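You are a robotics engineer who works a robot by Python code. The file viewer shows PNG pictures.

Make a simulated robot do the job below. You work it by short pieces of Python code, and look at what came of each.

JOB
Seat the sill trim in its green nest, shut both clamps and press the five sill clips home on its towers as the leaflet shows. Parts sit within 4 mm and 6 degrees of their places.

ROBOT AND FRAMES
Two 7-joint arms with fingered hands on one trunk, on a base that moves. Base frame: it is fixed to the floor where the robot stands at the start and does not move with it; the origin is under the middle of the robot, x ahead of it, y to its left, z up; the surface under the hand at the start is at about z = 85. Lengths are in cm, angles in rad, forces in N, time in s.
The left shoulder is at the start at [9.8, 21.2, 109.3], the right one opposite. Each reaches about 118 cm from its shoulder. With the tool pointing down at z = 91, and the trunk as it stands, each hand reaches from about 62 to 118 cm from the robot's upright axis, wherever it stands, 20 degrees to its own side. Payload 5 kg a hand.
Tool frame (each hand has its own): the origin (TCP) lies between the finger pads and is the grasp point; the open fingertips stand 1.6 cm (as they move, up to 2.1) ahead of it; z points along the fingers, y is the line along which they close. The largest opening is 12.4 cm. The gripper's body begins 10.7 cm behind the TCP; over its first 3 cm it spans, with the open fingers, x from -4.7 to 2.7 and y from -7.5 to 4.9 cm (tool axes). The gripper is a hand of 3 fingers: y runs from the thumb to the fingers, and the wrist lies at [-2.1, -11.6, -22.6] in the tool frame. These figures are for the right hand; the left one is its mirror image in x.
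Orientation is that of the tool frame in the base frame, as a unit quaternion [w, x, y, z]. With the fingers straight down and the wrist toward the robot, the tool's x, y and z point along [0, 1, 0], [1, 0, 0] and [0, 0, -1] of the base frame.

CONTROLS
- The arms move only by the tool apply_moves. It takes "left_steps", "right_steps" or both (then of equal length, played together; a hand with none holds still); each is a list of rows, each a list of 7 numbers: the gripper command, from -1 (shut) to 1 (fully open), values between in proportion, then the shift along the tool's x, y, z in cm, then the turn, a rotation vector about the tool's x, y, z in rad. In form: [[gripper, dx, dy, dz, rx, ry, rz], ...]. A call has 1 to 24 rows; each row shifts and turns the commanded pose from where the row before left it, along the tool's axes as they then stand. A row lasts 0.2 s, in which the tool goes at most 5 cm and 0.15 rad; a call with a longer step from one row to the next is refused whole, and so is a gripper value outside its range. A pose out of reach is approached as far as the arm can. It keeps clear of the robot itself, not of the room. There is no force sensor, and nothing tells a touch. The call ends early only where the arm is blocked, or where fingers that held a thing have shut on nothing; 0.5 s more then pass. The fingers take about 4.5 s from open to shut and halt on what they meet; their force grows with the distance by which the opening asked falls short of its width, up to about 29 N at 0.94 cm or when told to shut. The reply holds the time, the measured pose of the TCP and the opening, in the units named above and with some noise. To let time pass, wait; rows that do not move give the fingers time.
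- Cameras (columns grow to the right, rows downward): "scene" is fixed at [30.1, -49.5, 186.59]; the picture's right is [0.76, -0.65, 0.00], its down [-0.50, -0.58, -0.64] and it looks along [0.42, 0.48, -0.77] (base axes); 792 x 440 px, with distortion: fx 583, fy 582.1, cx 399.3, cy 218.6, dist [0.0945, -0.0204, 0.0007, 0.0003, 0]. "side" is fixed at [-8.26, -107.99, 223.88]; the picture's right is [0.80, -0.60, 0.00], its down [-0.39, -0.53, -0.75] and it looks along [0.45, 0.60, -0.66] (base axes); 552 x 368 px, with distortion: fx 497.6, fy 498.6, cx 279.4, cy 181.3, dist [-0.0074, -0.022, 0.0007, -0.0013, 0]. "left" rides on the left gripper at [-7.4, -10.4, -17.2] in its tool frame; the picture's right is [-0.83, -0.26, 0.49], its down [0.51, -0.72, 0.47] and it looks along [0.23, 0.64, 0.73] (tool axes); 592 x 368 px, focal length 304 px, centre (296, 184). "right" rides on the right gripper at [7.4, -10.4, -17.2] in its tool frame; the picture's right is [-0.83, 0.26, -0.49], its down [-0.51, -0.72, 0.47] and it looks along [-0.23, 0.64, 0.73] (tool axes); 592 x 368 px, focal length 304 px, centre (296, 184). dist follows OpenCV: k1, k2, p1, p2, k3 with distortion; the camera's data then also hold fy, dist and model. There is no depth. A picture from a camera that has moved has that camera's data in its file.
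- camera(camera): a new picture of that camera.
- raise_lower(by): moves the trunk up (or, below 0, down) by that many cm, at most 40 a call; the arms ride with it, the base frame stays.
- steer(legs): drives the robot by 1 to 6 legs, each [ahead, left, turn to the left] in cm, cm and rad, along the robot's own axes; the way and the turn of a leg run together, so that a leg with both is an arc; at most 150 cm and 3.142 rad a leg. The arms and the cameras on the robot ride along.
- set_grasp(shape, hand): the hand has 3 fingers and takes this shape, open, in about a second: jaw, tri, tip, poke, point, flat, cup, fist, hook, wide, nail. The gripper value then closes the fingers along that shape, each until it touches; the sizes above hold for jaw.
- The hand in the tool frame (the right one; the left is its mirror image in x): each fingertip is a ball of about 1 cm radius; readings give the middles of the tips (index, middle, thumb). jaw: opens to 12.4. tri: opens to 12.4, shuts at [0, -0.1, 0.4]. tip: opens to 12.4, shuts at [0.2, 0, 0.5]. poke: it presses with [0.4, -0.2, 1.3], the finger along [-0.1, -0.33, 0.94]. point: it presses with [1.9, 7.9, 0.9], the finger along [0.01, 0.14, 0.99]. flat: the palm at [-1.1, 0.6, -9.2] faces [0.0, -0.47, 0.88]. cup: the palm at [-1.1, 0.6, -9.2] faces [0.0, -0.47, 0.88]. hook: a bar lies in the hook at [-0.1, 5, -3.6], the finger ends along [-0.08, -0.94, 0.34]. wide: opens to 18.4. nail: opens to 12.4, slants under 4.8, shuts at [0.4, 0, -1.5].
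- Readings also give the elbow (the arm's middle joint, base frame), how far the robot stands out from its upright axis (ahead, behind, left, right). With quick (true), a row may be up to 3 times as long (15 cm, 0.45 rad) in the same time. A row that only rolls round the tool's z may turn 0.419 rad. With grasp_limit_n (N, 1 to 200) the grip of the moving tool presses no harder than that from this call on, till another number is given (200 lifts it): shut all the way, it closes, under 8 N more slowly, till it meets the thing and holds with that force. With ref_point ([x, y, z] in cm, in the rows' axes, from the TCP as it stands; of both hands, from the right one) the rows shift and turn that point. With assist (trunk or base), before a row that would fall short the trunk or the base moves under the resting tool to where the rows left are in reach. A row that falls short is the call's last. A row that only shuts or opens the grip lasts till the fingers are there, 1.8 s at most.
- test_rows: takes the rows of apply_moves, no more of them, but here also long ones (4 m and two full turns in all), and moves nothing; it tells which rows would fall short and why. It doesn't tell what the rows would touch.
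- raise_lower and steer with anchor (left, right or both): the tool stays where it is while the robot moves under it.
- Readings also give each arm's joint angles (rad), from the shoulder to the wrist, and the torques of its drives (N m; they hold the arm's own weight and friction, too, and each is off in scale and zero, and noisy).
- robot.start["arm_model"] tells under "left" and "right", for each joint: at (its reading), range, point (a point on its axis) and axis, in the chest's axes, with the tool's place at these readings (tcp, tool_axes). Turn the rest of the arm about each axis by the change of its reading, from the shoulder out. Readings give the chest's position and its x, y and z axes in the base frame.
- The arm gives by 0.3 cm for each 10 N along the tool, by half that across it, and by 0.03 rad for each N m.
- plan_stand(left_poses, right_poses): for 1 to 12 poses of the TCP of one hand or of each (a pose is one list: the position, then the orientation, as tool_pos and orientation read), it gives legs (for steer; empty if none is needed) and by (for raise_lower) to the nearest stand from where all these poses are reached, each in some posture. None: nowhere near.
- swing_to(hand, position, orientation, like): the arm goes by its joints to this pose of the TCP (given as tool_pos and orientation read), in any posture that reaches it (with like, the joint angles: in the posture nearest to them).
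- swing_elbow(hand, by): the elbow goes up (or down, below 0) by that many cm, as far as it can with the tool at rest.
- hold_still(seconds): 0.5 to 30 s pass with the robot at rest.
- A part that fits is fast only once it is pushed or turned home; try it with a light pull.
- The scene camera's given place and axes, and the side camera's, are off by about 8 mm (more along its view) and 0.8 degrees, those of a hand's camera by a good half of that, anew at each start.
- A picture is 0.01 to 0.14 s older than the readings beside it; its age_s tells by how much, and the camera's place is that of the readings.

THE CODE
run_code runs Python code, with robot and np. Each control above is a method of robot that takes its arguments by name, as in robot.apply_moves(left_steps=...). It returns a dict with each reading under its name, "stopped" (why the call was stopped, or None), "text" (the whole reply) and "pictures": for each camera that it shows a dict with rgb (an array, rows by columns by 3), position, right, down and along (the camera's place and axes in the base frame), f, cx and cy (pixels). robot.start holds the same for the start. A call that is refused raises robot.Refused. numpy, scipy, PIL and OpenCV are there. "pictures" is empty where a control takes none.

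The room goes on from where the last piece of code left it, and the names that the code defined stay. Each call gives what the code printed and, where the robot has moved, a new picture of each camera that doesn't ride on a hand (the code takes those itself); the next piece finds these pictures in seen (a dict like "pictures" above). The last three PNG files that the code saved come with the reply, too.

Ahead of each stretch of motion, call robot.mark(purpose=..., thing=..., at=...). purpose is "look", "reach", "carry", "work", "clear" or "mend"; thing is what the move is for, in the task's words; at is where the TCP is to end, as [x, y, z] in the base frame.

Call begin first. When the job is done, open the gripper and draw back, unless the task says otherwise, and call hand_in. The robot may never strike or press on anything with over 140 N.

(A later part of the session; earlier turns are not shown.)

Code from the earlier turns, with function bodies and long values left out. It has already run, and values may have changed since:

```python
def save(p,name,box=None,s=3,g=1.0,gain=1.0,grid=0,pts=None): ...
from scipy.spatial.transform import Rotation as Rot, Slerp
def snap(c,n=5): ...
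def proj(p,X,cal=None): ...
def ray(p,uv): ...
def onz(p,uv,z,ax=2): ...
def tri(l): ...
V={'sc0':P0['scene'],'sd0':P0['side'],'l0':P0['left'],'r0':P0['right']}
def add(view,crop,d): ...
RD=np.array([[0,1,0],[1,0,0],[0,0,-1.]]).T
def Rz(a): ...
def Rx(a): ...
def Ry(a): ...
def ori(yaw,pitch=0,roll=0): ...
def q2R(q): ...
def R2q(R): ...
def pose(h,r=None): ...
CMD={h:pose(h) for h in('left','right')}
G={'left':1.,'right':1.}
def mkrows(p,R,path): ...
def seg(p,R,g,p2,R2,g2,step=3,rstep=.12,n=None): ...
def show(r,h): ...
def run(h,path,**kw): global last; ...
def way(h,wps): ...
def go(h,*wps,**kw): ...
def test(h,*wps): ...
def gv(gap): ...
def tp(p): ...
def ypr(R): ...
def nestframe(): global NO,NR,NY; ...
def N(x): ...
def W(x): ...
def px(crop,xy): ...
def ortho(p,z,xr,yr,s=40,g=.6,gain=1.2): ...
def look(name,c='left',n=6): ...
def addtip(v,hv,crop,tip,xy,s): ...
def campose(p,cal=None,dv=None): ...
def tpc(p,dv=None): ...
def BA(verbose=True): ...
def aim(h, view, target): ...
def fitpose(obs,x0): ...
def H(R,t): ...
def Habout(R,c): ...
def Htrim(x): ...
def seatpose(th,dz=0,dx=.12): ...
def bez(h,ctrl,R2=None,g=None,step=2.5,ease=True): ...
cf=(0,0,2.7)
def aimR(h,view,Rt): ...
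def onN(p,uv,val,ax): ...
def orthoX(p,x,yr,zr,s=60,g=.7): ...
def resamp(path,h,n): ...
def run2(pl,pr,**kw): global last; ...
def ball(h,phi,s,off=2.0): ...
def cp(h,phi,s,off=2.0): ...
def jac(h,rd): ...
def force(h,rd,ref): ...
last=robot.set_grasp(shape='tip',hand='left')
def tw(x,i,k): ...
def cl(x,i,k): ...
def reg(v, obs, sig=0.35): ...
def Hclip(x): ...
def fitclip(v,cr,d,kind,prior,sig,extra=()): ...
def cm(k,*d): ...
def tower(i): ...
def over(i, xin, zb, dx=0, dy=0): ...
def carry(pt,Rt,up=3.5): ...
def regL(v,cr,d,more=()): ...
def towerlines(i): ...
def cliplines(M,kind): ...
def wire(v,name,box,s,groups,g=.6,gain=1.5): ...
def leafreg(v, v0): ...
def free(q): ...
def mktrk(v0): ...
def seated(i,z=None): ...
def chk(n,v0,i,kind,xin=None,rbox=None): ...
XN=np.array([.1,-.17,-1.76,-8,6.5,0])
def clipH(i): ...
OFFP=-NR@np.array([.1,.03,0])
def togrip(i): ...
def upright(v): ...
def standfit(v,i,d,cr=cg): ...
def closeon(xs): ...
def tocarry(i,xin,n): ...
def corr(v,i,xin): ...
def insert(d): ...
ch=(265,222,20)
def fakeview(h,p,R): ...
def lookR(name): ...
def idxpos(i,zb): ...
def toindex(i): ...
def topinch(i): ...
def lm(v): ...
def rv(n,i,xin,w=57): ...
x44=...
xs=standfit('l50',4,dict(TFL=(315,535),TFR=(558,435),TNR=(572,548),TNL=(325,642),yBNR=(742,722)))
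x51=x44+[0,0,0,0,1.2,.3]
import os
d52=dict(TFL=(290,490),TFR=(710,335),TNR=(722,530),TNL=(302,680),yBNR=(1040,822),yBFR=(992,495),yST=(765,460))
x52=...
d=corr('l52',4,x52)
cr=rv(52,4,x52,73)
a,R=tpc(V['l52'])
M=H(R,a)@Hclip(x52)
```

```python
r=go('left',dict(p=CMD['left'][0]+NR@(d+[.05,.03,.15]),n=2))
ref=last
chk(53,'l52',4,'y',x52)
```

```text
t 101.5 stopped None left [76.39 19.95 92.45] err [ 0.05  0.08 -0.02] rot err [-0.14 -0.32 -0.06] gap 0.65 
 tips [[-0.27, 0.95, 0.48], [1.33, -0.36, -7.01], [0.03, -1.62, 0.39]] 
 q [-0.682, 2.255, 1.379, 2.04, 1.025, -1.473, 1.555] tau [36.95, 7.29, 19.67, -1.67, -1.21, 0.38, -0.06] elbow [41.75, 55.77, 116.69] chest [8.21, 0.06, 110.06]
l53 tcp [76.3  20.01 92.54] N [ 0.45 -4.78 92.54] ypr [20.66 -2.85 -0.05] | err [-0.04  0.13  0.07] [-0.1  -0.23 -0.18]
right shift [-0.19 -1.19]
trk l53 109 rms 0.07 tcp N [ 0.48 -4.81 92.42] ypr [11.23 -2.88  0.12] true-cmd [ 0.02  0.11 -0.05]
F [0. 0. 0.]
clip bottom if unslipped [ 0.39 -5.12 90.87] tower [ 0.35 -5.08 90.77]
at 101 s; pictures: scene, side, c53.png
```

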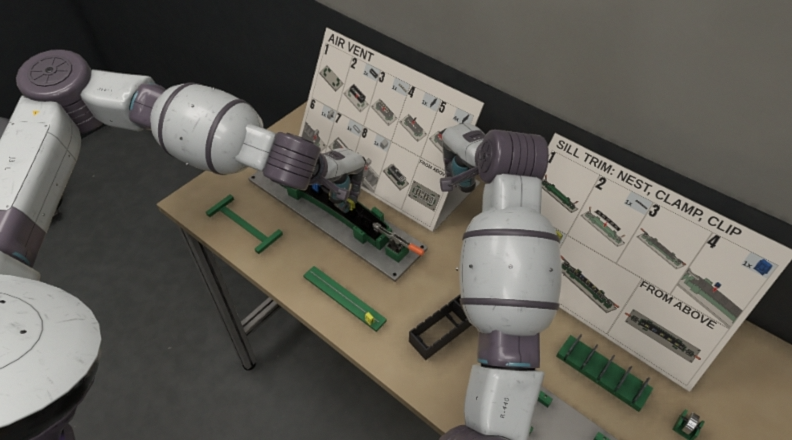

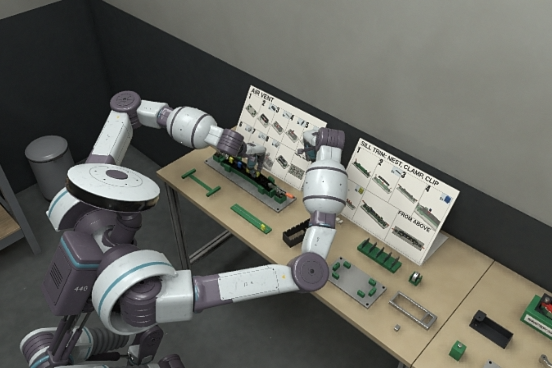

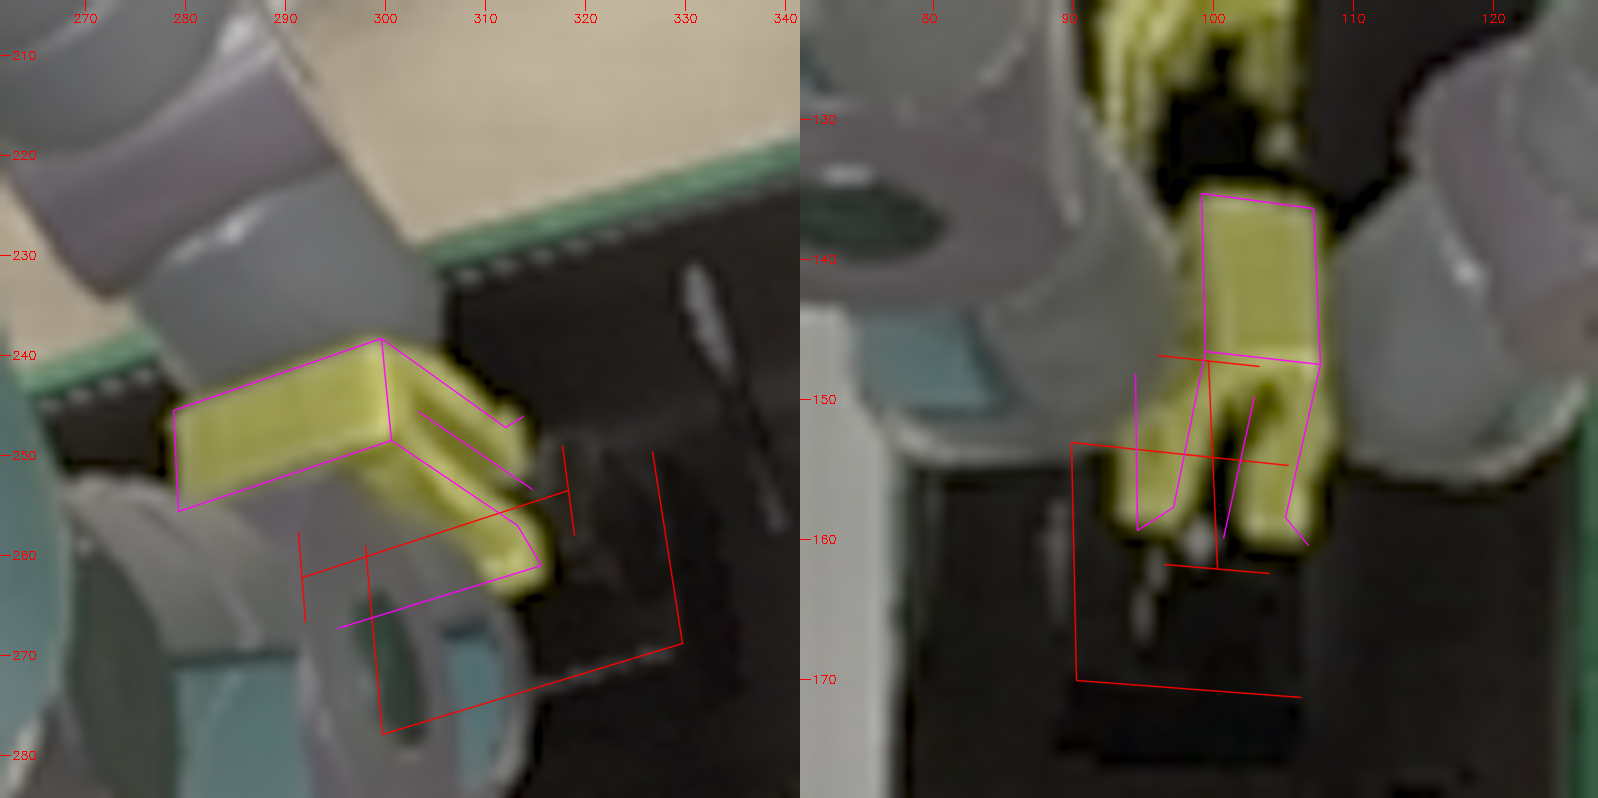

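```python
p=CMD['left'][0]
r=go('left',dict(p=p+NR@np.array([-.02,.07,-.06]),n=1),dict(p=p+NR@np.array([-.02,.07,-.55]),n=2))
chk(54,'l52',4,'y',x52)
```

```text
t 102.6 stopped None left [76.38 19.97 91.9 ] err [ 0.07  0.03 -0.02] rot err [-0.14 -0.32 -0.06] gap 0.7 
 tips [[-0.27, 0.95, 0.48], [1.35, -0.11, -7.1], [0.03, -1.62, 0.39]] 
 q [-0.689, 2.255, 1.372, 2.042, 1.016, -1.468, 1.56] tau [35.53, 7.31, 19.3, -2.61, -1.15, 0.29, 0.04] elbow [42.08, 56.11, 116.34] chest [8.16, 0.07, 110.1]
l54 tcp [76.38 20.02 91.85] N [ 0.52 -4.78 91.85] ypr [20.73 -2.91 -0.05] | err [ 0.07  0.08 -0.07] [-0.03 -0.29 -0.18]
right shift [-0.6  -0.68]
trk l54 102 rms 0.07 tcp N [ 0.44 -4.79 91.88] ypr [11.24 -2.93  0.13] true-cmd [ 0.    0.06 -0.04]
F [-1.44 -0.16  1.89]
clip bottom if unslipped [ 0.35 -5.1  90.33] tower [ 0.35 -5.08 90.77]
at 103 s; pictures: scene, side, c54.png
```

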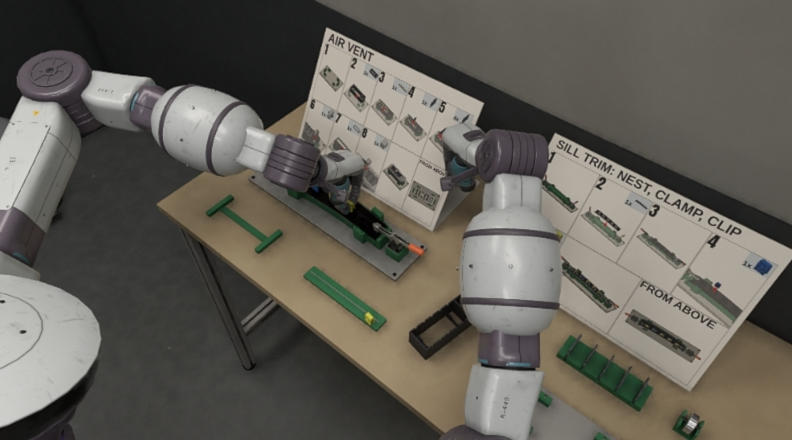

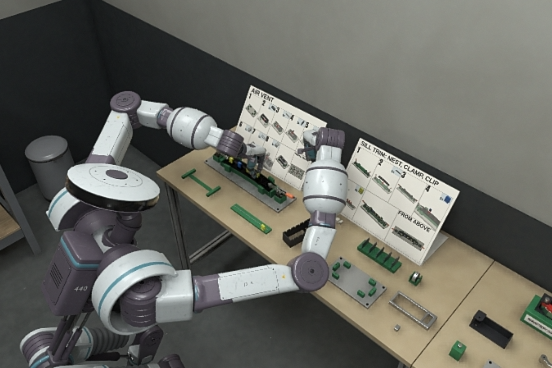

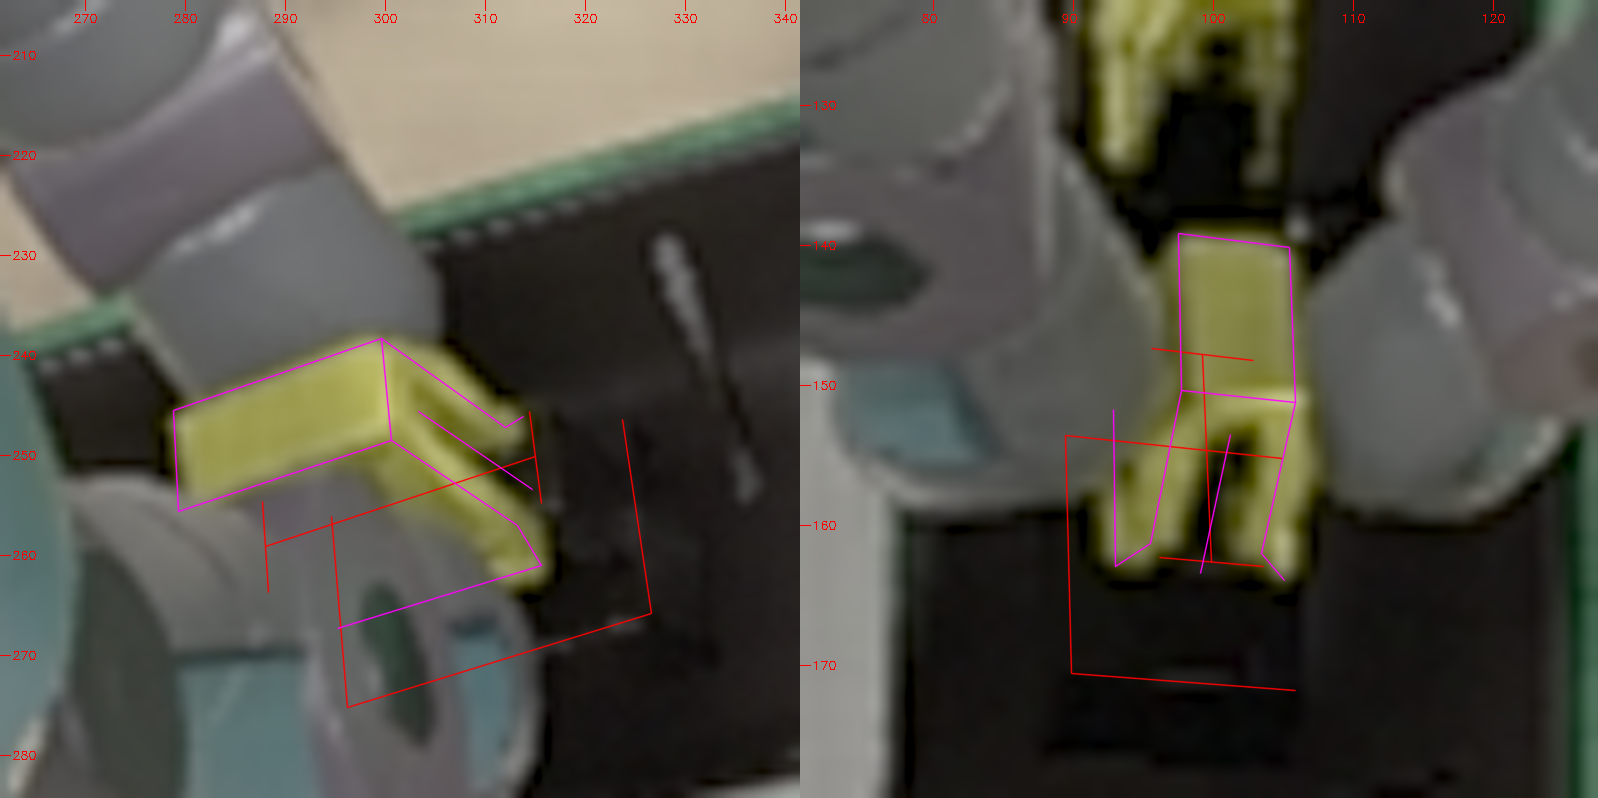

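```python
p=CMD['left'][0]
robot.mark(purpose='work',thing='yellow sill clip',at=(p+[0,0,-1]).tolist())
r=go('left',dict(p=p+NR@np.array([0,.02,-.8]),n=2),dict(p=p+NR@np.array([-.02,.03,-1.75]),n=4))
chk(55,'l52',4,'y',x52)
```

```text
t 104.1 stopped None left [76.29 20.   90.78] err [0.01 0.04 0.61] rot err [ 0.05 -0.45  0.01] gap 0.83 
 tips [[-0.31, 1.05, 0.53], [1.35, -0.11, -7.1], [-0.04, -1.47, 0.3]] 
 q [-0.698, 2.26, 1.356, 2.044, 0.997, -1.457, 1.576] tau [27.14, 7.62, 12.43, 0.55, 0.47, 0.56, -0.04] elbow [42.06, 55.77, 116.41] chest [8.13, 0.02, 110.19]
l55 tcp [76.29 19.99 90.77] N [ 0.43 -4.79 90.77] ypr [20.81 -3.1   0.17] | err [0.   0.03 0.6 ] [ 0.05 -0.48  0.04]
right shift [ 0.33 -0.46]
trk l55 94 rms 0.1 tcp N [ 0.41 -4.86 90.72] ypr [11.33 -3.17  0.26] true-cmd [-0.01 -0.04  0.55]
F [-0.25  1.92 13.97]
clip bottom if unslipped [ 0.33 -5.17 89.17] tower [ 0.35 -5.08 90.77]
at 104 s; pictures: scene, side, c55.png
```

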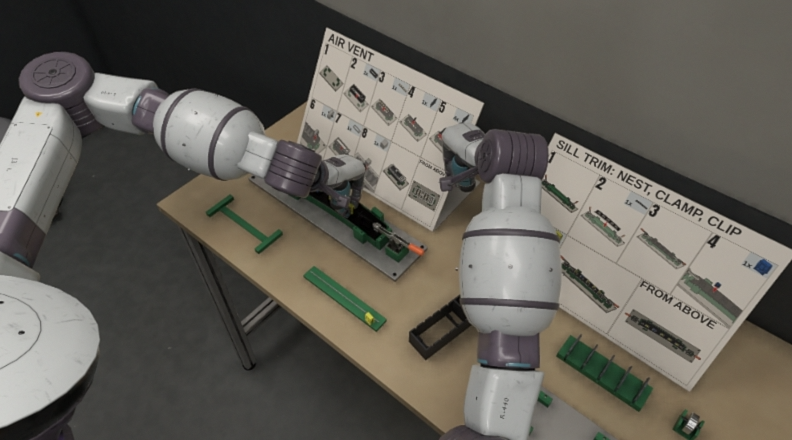

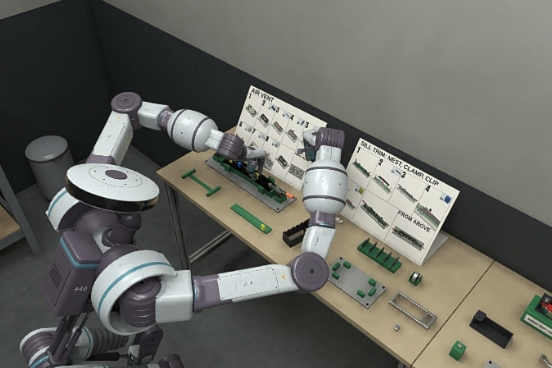

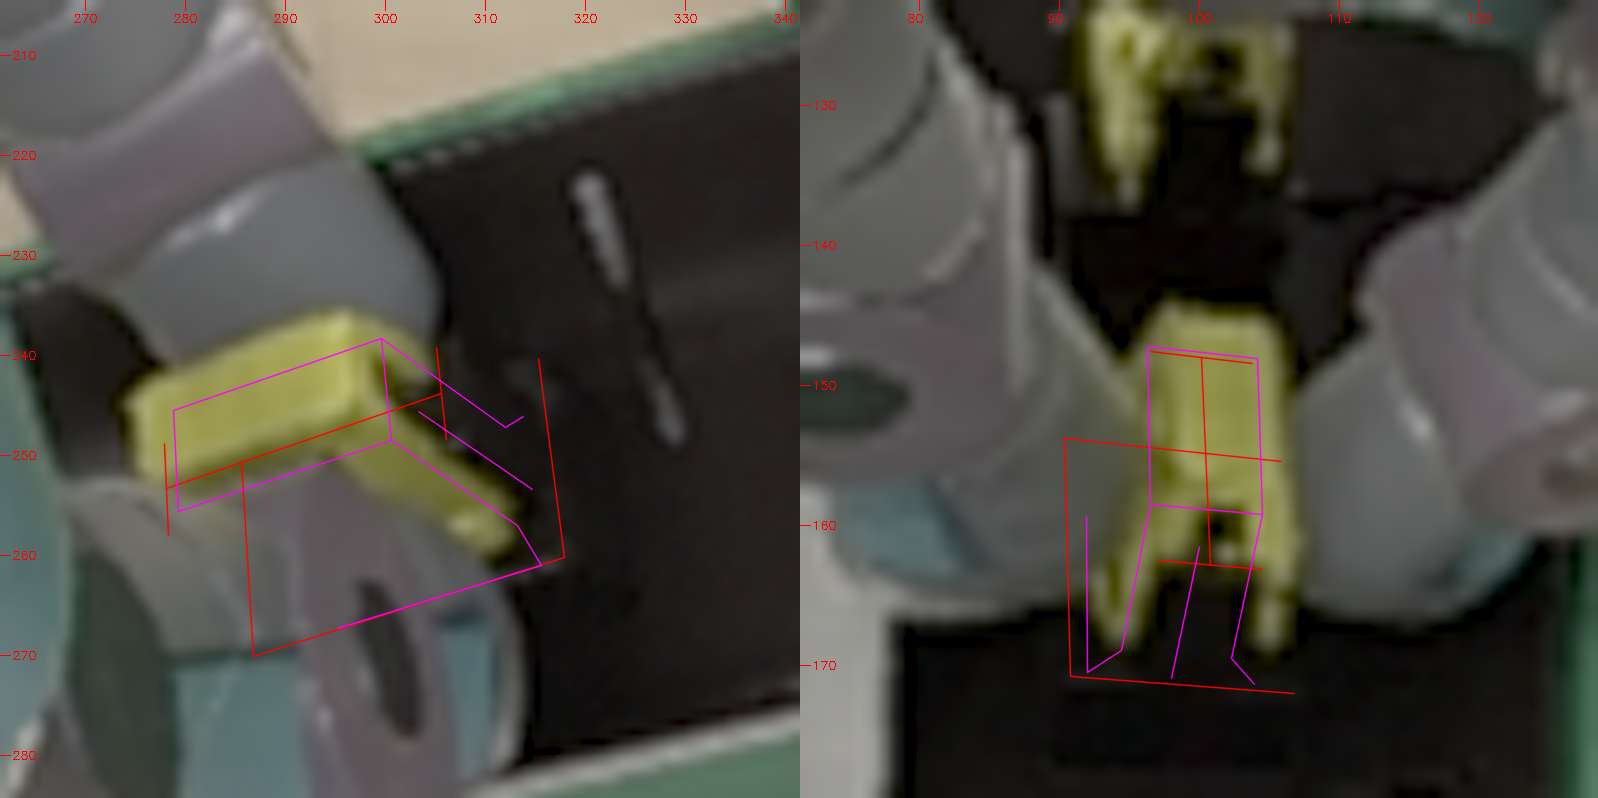

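```python
p=CMD['left'][0];zt=tpc(V['l55'])[0][2]
r=go('left',dict(p=np.r_[p[:2],zt+.45],n=3))
chk(56,'l52',4,'y')
```

```text
t 105.2 stopped None left [76.29 20.05 90.89] err [ 0.01  0.09 -0.28] rot err [ 0.22 -0.01 -0.05] gap 0.77 
 tips [[-0.31, 1.05, 0.53], [1.35, -0.11, -7.1], [0.03, -1.57, 0.25]] 
 q [-0.717, 2.257, 1.375, 2.042, 0.995, -1.468, 1.566] tau [40.95, 4.87, 21.72, -1.7, -1.85, -0.04, 0.13] elbow [42.05, 56.18, 116.05] chest [8.19, 0.03, 110.55]
l56 tcp [76.27 19.98 90.88] N [ 0.41 -4.8  90.88] ypr [20.66 -2.84  0.29] | err [-0.01  0.02 -0.28] [-0.1  -0.22  0.16]
right shift [-1.17 -0.87]
trk l56 95 rms 0.12 tcp N [ 0.44 -4.81 90.86] ypr [11.23 -2.86  0.5 ] true-cmd [ 0.02  0.01 -0.3 ]
F [ 0.6  -1.55 -5.71]
index [ 1.56 -4.9  90.38]
at 105 s; pictures: scene, side, c56.png
```

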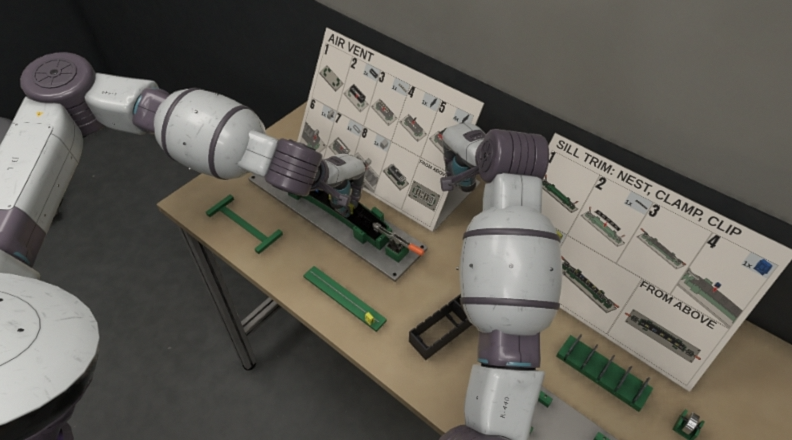

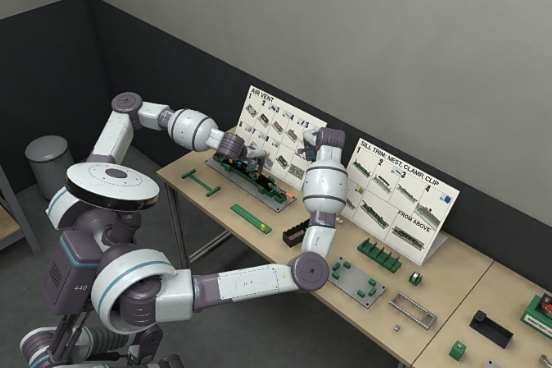

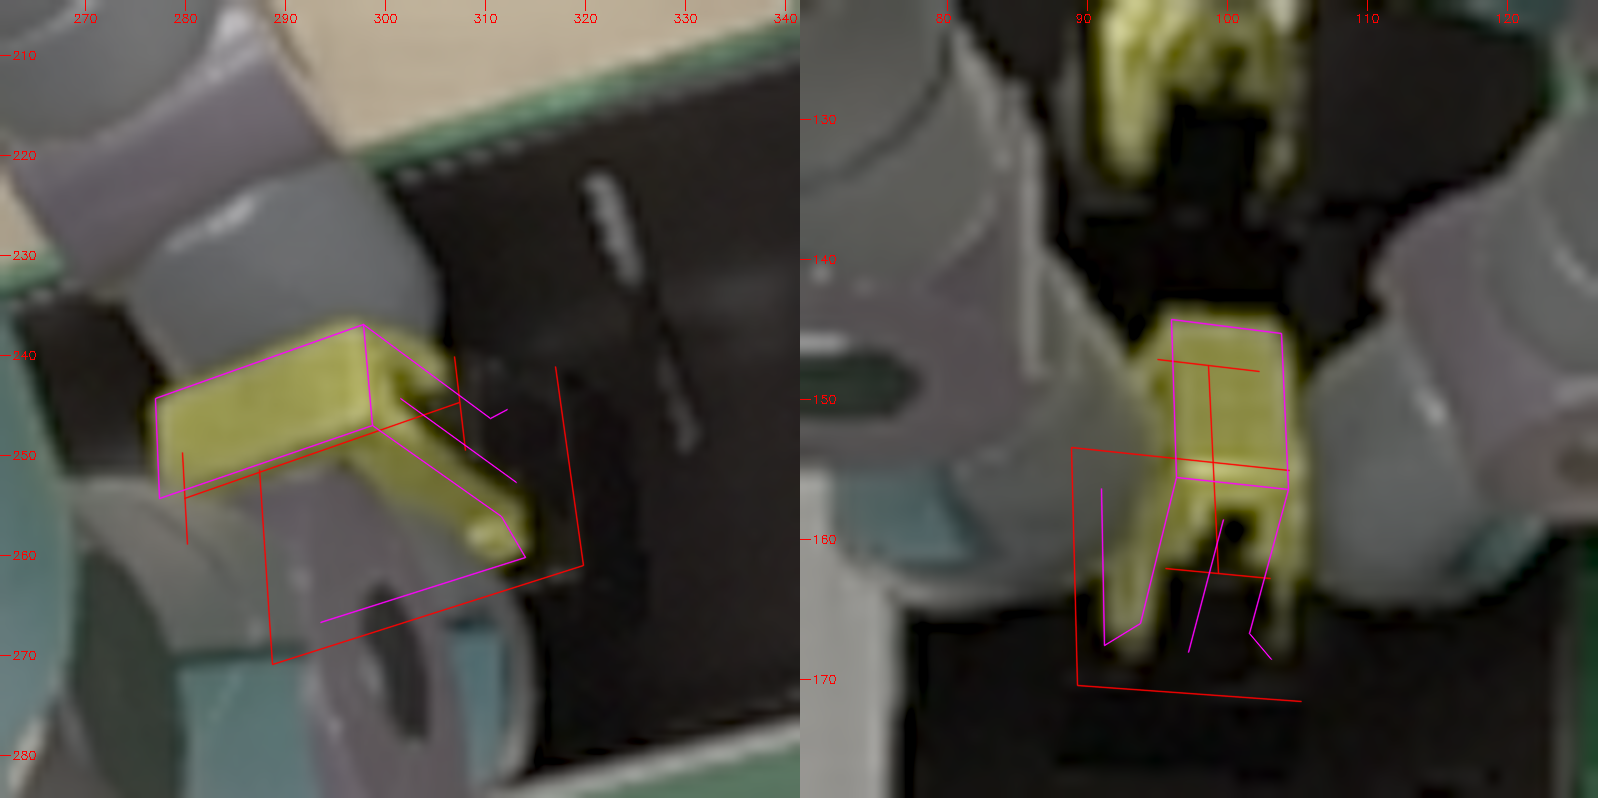

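```python
r=togrip(5)
look('l57');lookR('r57')
wire('r57','r.png',(60,50,140,230),6,[towerlines(5),cliplines(seated(1),'y')+cliplines(seated(3),'y')+cliplines(seated(4),'y')],gain=1.1)
wire('l57','l2.png',(250,200,350,300),12,[[],cliplines(clipH(5),'y')],g=.6,gain=1)
```

```text
t 107.1 stopped None left [76.46 19.96 93.42] err [ 0.18 -0.    0.05] rot err [ 0.24 -0.17  0.11] gap 2.41 
 tips [[-0.19, 2.18, 0.44], [1.32, -0.38, -5.76], [0.0, -2.3, 0.42]] 
 q [-0.682, 2.26, 1.386, 2.033, 1.033, -1.484, 1.546] tau [35.3, 6.39, 18.44, -2.95, -1.17, 0.17, 0.11] elbow [41.94, 55.81, 117.33] chest [8.09, -0.07, 110.49]
left hand would fall short: row 9, 10 (row 9: joint 2 at its end (1 is at the shoulder); short by 2.3 cm and 0.017 rad; another posture of the arm reaches the last pose; with assist the robot looks for a place from which the rows are in reach)
left fingertips at the last pose, as now bent (base frame): [[65.6, -2.2, 87.2], [62.1, -1.0, 93.2], [61.1, -2.5, 86.8]]
l57 tcp [76.39 19.94 93.38] N [ 0.53 -4.86 93.38] ypr [20.87 -2.8   0.26] | err [ 0.11 -0.03  0.01] [ 0.11 -0.18  0.13]
right shift [-0.39 -0.71]
at 107 s; pictures: scene, side, r.png, l2.png
```

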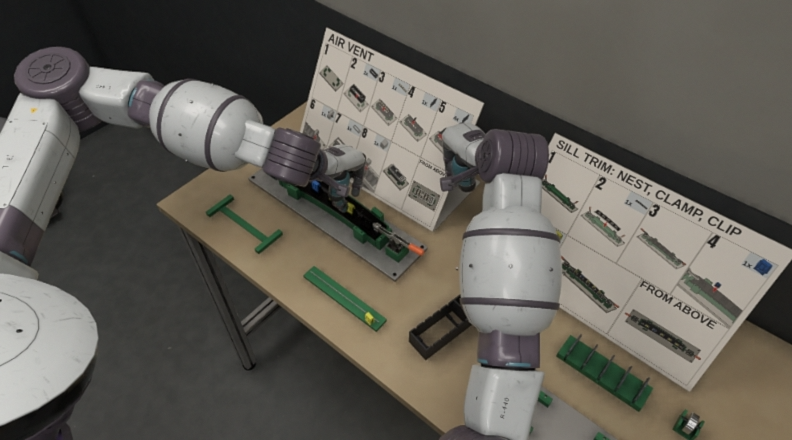

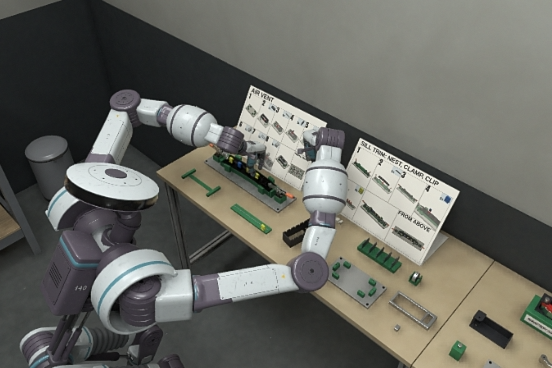

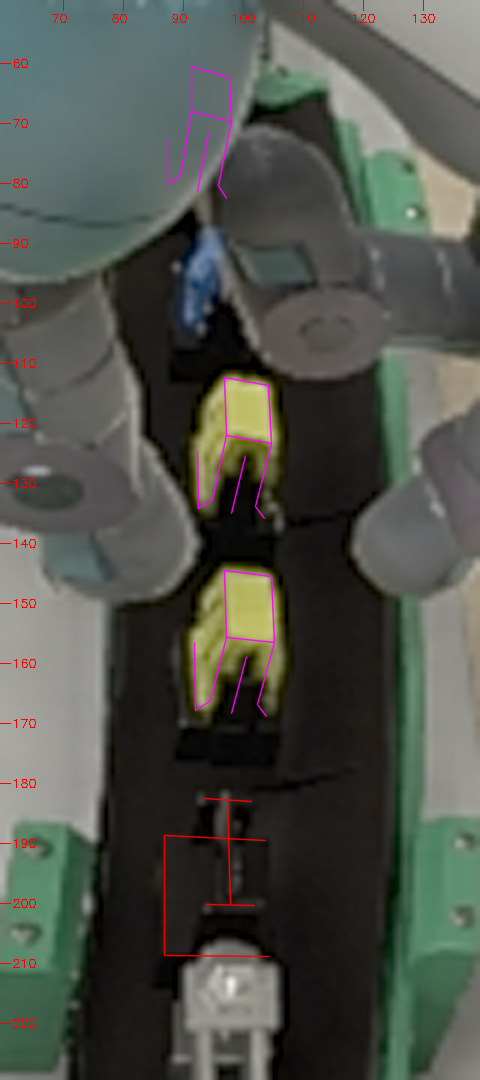

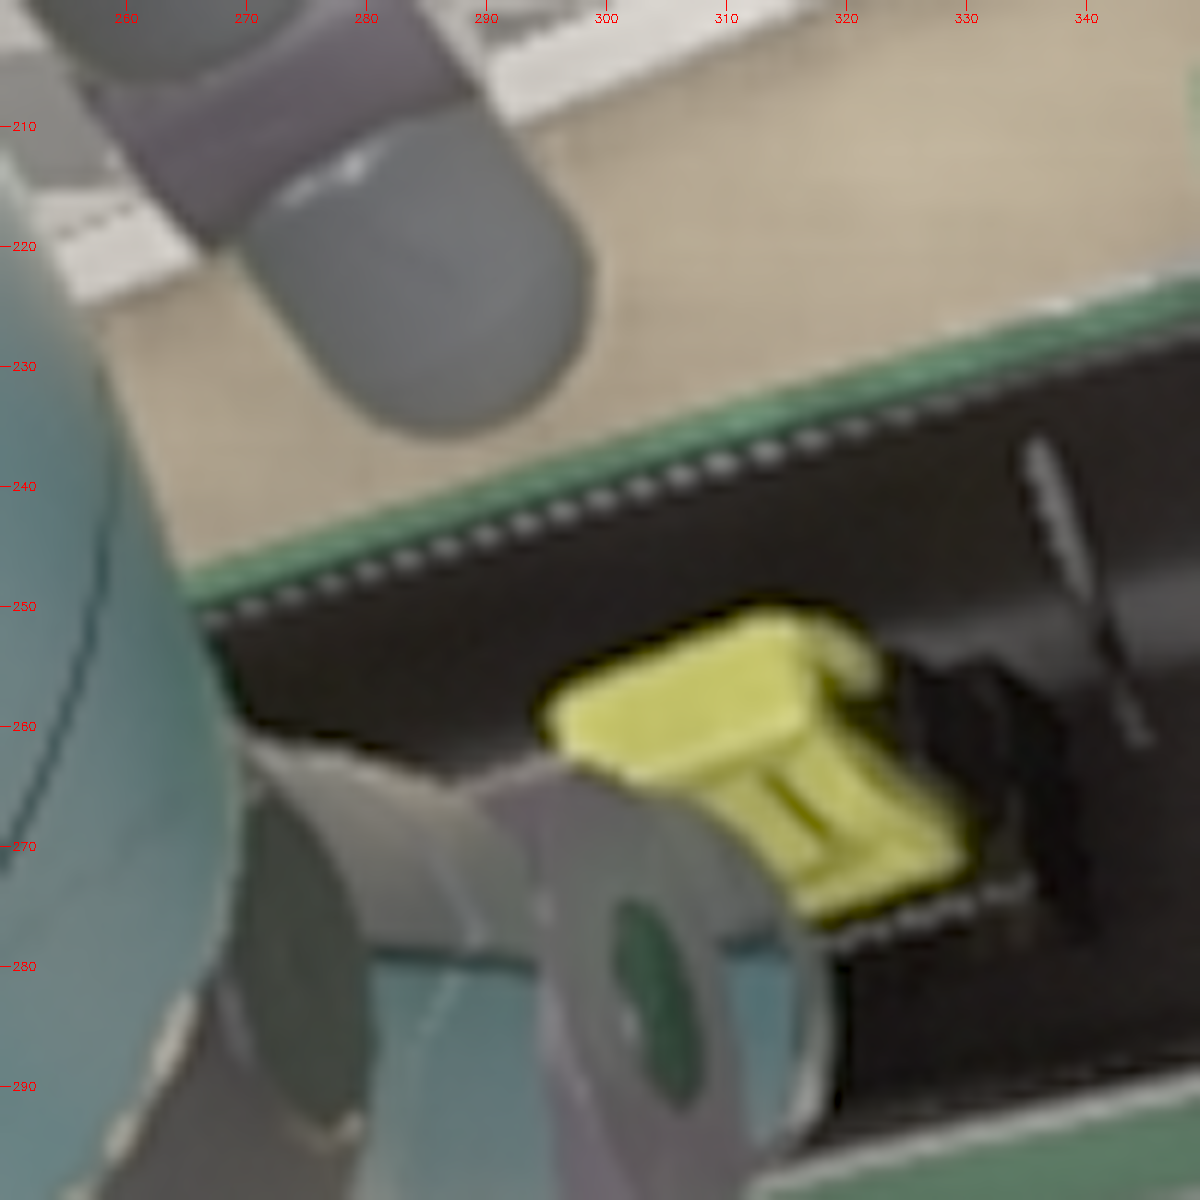

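```python
print(robot.start['arm_model']['left']['joints'][1] if 'joints' in robot.start['arm_model']['left'] else list(robot.start['arm_model']['left'].items())[:3])
M=clipH(5)@np.linalg.inv(Hclip(XN));pt=M[:3,3]+OFFP;Rt=M[:3,:3]
p,R=CMD['left'];g=G['left']
print(N(pt),ypr(Rt))
for dz,dy in[(4,0),(3,1.5),(2.5,3)]:
    path=bez('left',[p+[0,0,1.2]+.25*(pt-p)*[1,1,0],pt+NR@np.array([0,dy*1.5,dz+1.5]),pt+NR@np.array([0,dy*.3,1.5])],Rt,step=3)+[(pt,Rt,g)]
    print(dz,dy,robot.test_rows(left_steps=mkrows(p,R,path))['text'][:260])
    print(np.array([N(a[0]) for a in path]).T)
```

```text
[('at', [0.59097, 1.3748, 0.76096, 2.15461, 1.48213, -1.71339, 0.44785]), ('range', [[-1.15192, 2.96706], [-0.40143, 2.56563], [-2.56563, 2.56563], [0.03491, 2.51327], [-2.86234, 2.86234], [-2.00713, 2.00713], [-3.00197, 3.00197]]), ('point', [[2.0, 12.79, 0.0], [2.0, 21.17, 0.0], [3.56, 35.25, -2.32], [8.0, 68.58, -4.27], [10.57, 65.73, 9.8], [14.4, 52.86, 36.66], [19.65, 52.86, 35.03]])]
[-16.15 -24.57  87.51] [ 7.25 -6.44 -0.91]
4 0 left hand would fall short: row 9, 10 (row 9: joint 2 at its end (1 is at the shoulder); short by 1.7 cm and 0.017 rad; another posture of the arm reaches the last pose; with assist the robot looks for a place from which the rows are in reach)
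left fingertips 
[[ -0.65  -2.14  -3.98  -6.06  -8.28 -10.48 -12.53 -14.29 -15.61 -16.15 -16.15]
 [ -6.1   -7.87 -10.06 -12.55 -15.19 -17.81 -20.25 -22.35 -23.92 -24.57 -24.57]
 [ 93.59  93.73  93.75  93.63  93.35  92.9   92.28  91.46  90.4   89.01  87.51]]
3 1.5 left hand would fall short: row 9, 10 (row 9: joint 2 at its end (1 is at the shoulder); short by 1.8 cm and 0.017 rad; another posture of the arm reaches the last pose; with assist the robot looks for a place from which the rows are in reach)
left fingertips 
[[ -0.79  -2.54  -4.71  -7.16  -9.67 -12.04 -14.06 -15.53 -16.15 -16.15]
 [ -6.22  -8.16 -10.53 -13.18 -15.93 -18.57 -20.94 -22.86 -24.12 -24.57]
 [ 93.59  93.67  93.55  93.22  92.7   92.01  91.17  90.18  89.01  87.51]]
2.5 3 left hand would fall short: row 9, 10 (row 9: joint 2 at its end (1 is at the shoulder); short by 1.2 cm and 0.017 rad; another posture of the arm reaches the last pose; with assist the robot looks for a place from which the rows are in reach)
left fingertips 
[[ -0.79  -2.59  -4.84  -7.38  -9.97 -12.37 -14.34 -15.68 -16.15 -16.15]
 [ -6.18  -8.02 -10.25 -12.72 -15.3  -17.83 -20.15 -22.15 -23.67 -24.57]
 [ 93.58  93.63  93.45  93.04  92.43  91.67  90.81  89.9   89.01  87.51]]
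at 107 s; pictures: scene, side
```

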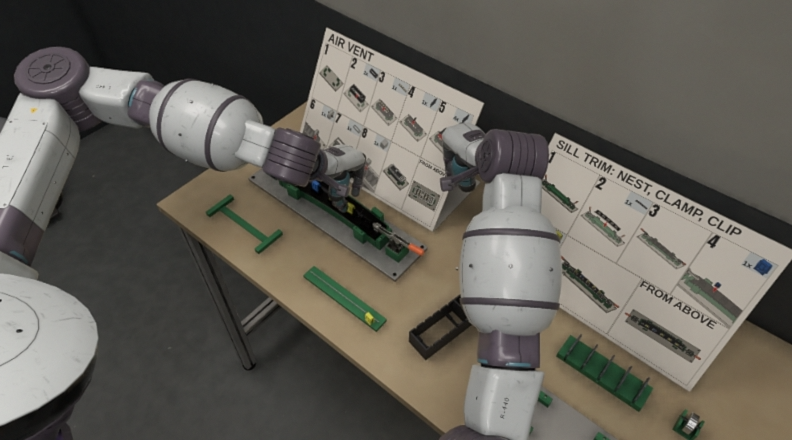

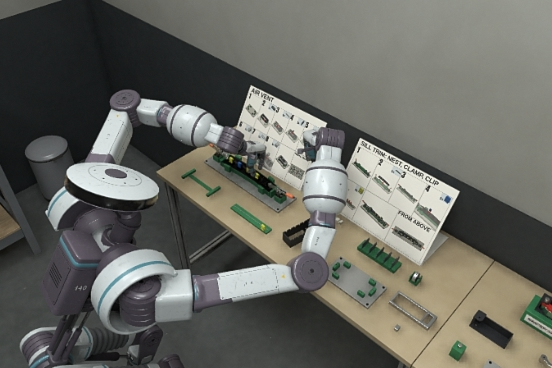

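```python
def plan5(roll,step,dyaw=0):
    xn=np.array(XN,float);Mh=clipH(5)@np.linalg.inv(Hclip(xn))
    C=clipH(5);piv=H(np.eye(3),[0,0,1.35])
    Mh=C@piv@H(Rz(dyaw)@Rx(roll),[0,0,0])@np.linalg.inv(piv)@np.linalg.inv(Hclip(xn))
    pt=Mh[:3,3]+OFFP;Rt=Mh[:3,:3]
    path=bez('left',[p+[0,0,1.2]+.25*(pt-p)*[1,1,0],pt+NR@np.array([0,2,5]),pt+NR@np.array([0,.3,1.8])],Rt,step=step)+[(pt+[0,0,.8],Rt,g),(pt,Rt,g)]
    return path,Mh
for roll,step in[(0,1.6),(-4,3),(-4,2),(-8,3),(-8,2),(-12,2.5)]:
    path,Mh=plan5(roll,step)
    print(roll,step,len(path),ypr(Mh[:3,:3]),robot.test_rows(left_steps=mkrows(p,R,path))['text'][:200])
```

```text
0 1.6 19 [ 7.25 -6.44 -0.91] left hand would fall short: row 16, 17, 18 (row 16: joint 2 at its end (1 is at the shoulder); short by 1.1 cm and 0.017 rad; another posture of the arm reaches the last pose; with assist the robot lo
-4 3 11 [ 7.68 -5.86 -4.89] left hand would fall short: row 10 (row 10: joint 2 at its end (1 is at the shoulder); short by 0.7 cm and 0.0 rad; another posture of the arm reaches the last pose; with assist the robot looks for a 
-4 2 16 [ 7.68 -5.86 -4.89] left hand would fall short: row 15 (row 15: joint 2 at its end (1 is at the shoulder); short by 0.7 cm and 0.0 rad; another posture of the arm reaches the last pose; with assist the robot looks for a 
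-8 3 11 [ 8.06 -5.26 -8.86] every row is in reach
left fingertips at the last pose, as now bent (base frame): [[65.6, -2.1, 87.2], [62.1, -0.1, 92.9], [61.1, -2.5, 86.8]]
-8 2 16 [ 8.06 -5.26 -8.86] every row is in reach
left fingertips at the last pose, as now bent (base frame): [[65.6, -2.1, 87.2], [62.1, -0.2, 92.9], [61.1, -2.6, 86.8]]
-12 2.5 13 [  8.4   -4.63 -12.83] every row is in reach
left fingertips at the last pose, as now bent (base frame): [[65.6, -2.1, 87.2], [62.1, 0.2, 92.7], [61.1, -2.6, 86.9]]
at 107 s; pictures: scene, side
```

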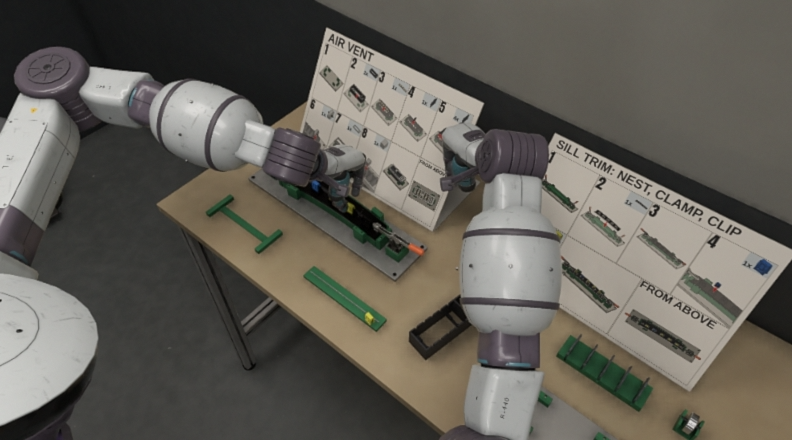

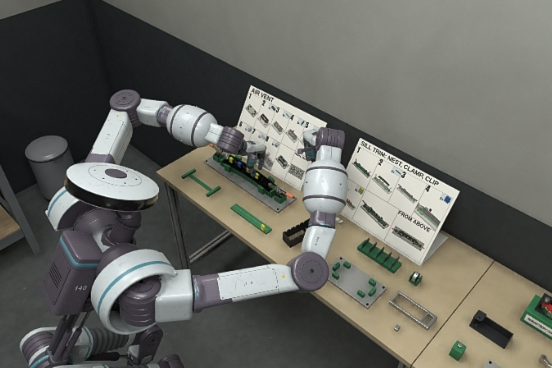

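```python
path,Mh=plan5(-10,2.8)
path=[(a+[0,0,.5 if k<4 else 0],b,c) for k,(a,b,c) in enumerate(path)]
Mx=H(RD,[0,0,0])@np.linalg.inv(Mh)@clipH(5);XN0=np.array(XN);XN=np.r_[Mx[:3,3],Rot.from_matrix(Mx[:3,:3]).as_euler('ZYX',degrees=True)];print(XN)
t=robot.test_rows(left_steps=mkrows(p,R,path))['text'];print(t[:60])
if 'every row' in t:
    robot.mark(purpose='reach',thing='yellow sill clip',at=path[-1][0].tolist())
    r=run('left',path)
look('l58')
wire('l58','l2.png',(250,200,350,300),12,[[],cliplines(clipH(5),'y')],g=.6,gain=1)
```

```text
[ 0.13  0.06 -1.74 -8.    6.5  10.  ]
every row is in reach
left fingertips at the last pose, as n
t 110.1 stopped None left [63.26 -2.11 87.51] err [0.06 0.08 0.03] rot err [-0.   -0.23 -0.  ] gap 2.42 
 tips [[-0.19, 2.18, 0.44], [1.25, -0.37, -5.7], [0.0, -2.3, 0.42]] 
 q [-0.815, 2.52, 1.408, 2.316, 0.831, -1.497, 1.967] tau [34.2, 2.42, 16.77, 0.68, -1.33, 0.21, 0.08] elbow [50.46, 46.01, 113.91] chest [8.22, 0.05, 110.31]
l58 tcp [63.26 -2.15 87.34] N [-16.08 -24.48  87.34] ypr [  8.2   -5.27 -10.88] | err [ 0.06  0.04 -0.14] [-0.04 -0.33 -0.03]
at 110 s; pictures: scene, side, l2.png
```

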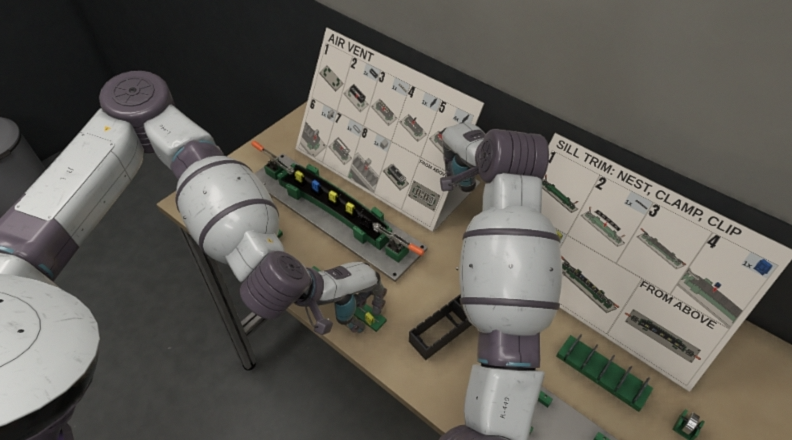

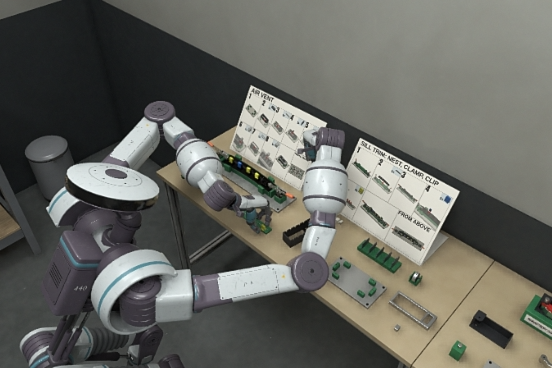

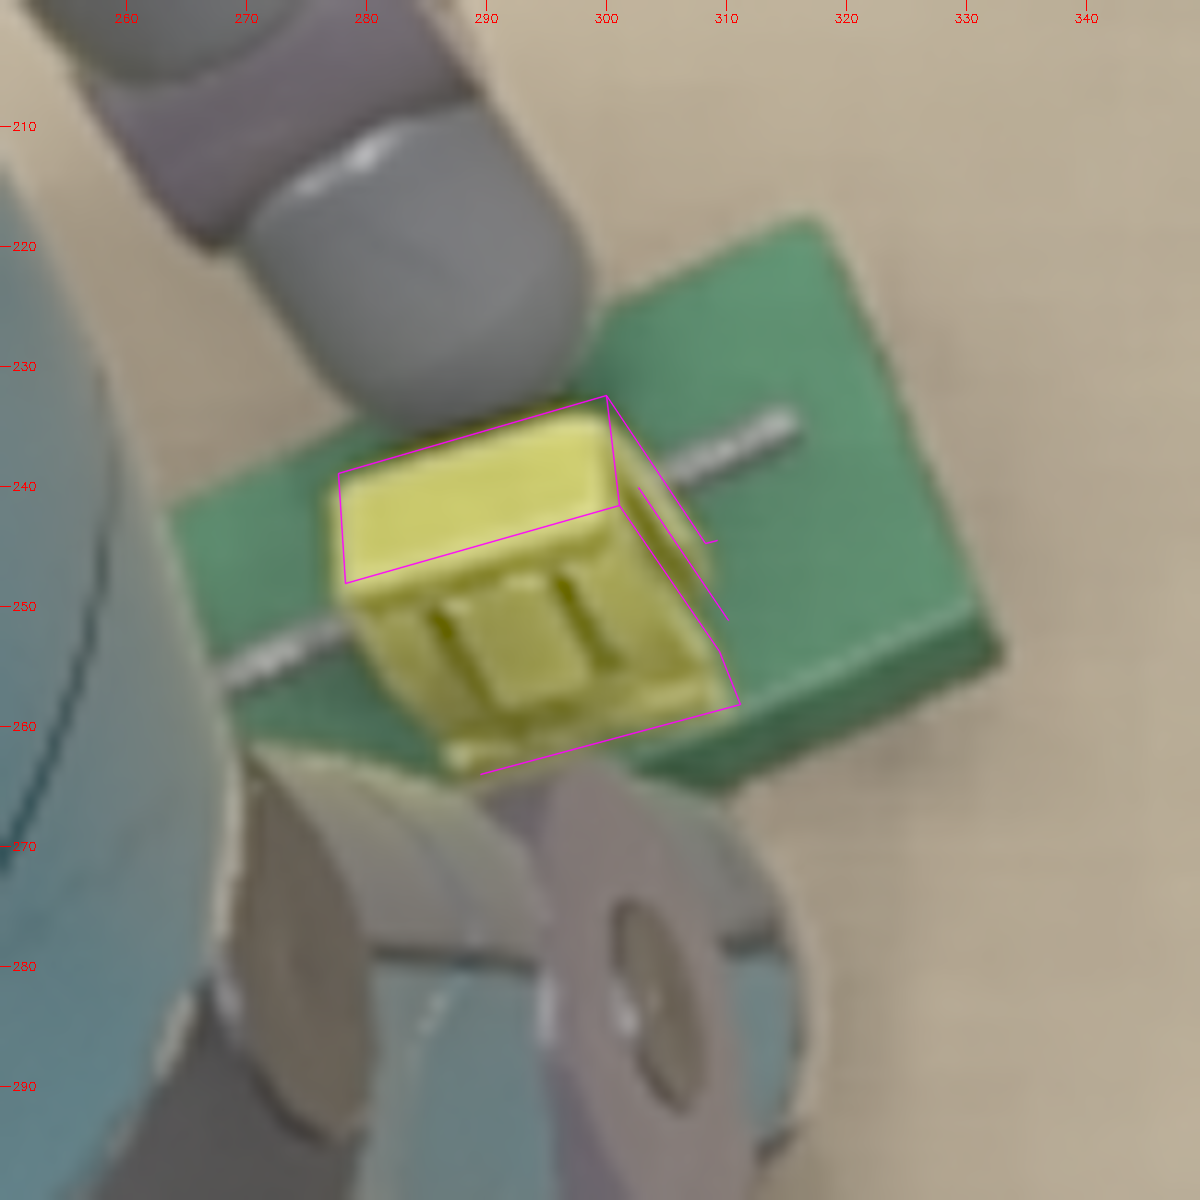

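```python
xs=standfit('l58',5,dict(TFL=(333,485),TFR=(603,408),TNR=(615,522),TNL=(340,598),yBNR=(732,715)))
r=closeon(xs)
look('l59')
save(V['l59'],'l.png',box=(265,222,325,282),s=20,g=.7)
```

```text
stand [-15.84 -24.7  -11.01] was [-15.76 -24.75 -10.31] [ 0.   0.  -0.1  0.2 -0.1  0.  -0.1 -0.1  0.3 -0.2]
in hand [ 0.1   0.09 -1.59 -8.6   6.94  9.91]
shift [-0.04  0.02 -0.01]
t 111.6 stopped None left [63.28 -2.09 87.49] err [0.08 0.1  0.01] rot err [-0.   -0.23 -0.  ] gap 0.81 
 tips [[-0.39, 1.39, 0.42], [1.31, -0.41, -6.31], [0.01, -1.29, 0.25]] 
 q [-0.815, 2.52, 1.408, 2.316, 0.831, -1.497, 1.969] tau [35.18, 3.28, 16.93, 0.25, -1.24, 0.15, -0.03] elbow [50.46, 46.01, 113.91] chest [8.25, 0.05, 110.31]
l59 tcp [63.28 -2.14 87.32] N [-16.05 -24.47  87.32] ypr [  8.22  -5.26 -10.88] | err [ 0.08  0.05 -0.15] [-0.01 -0.31 -0.03]
at 112 s; pictures: scene, side, l.png
```

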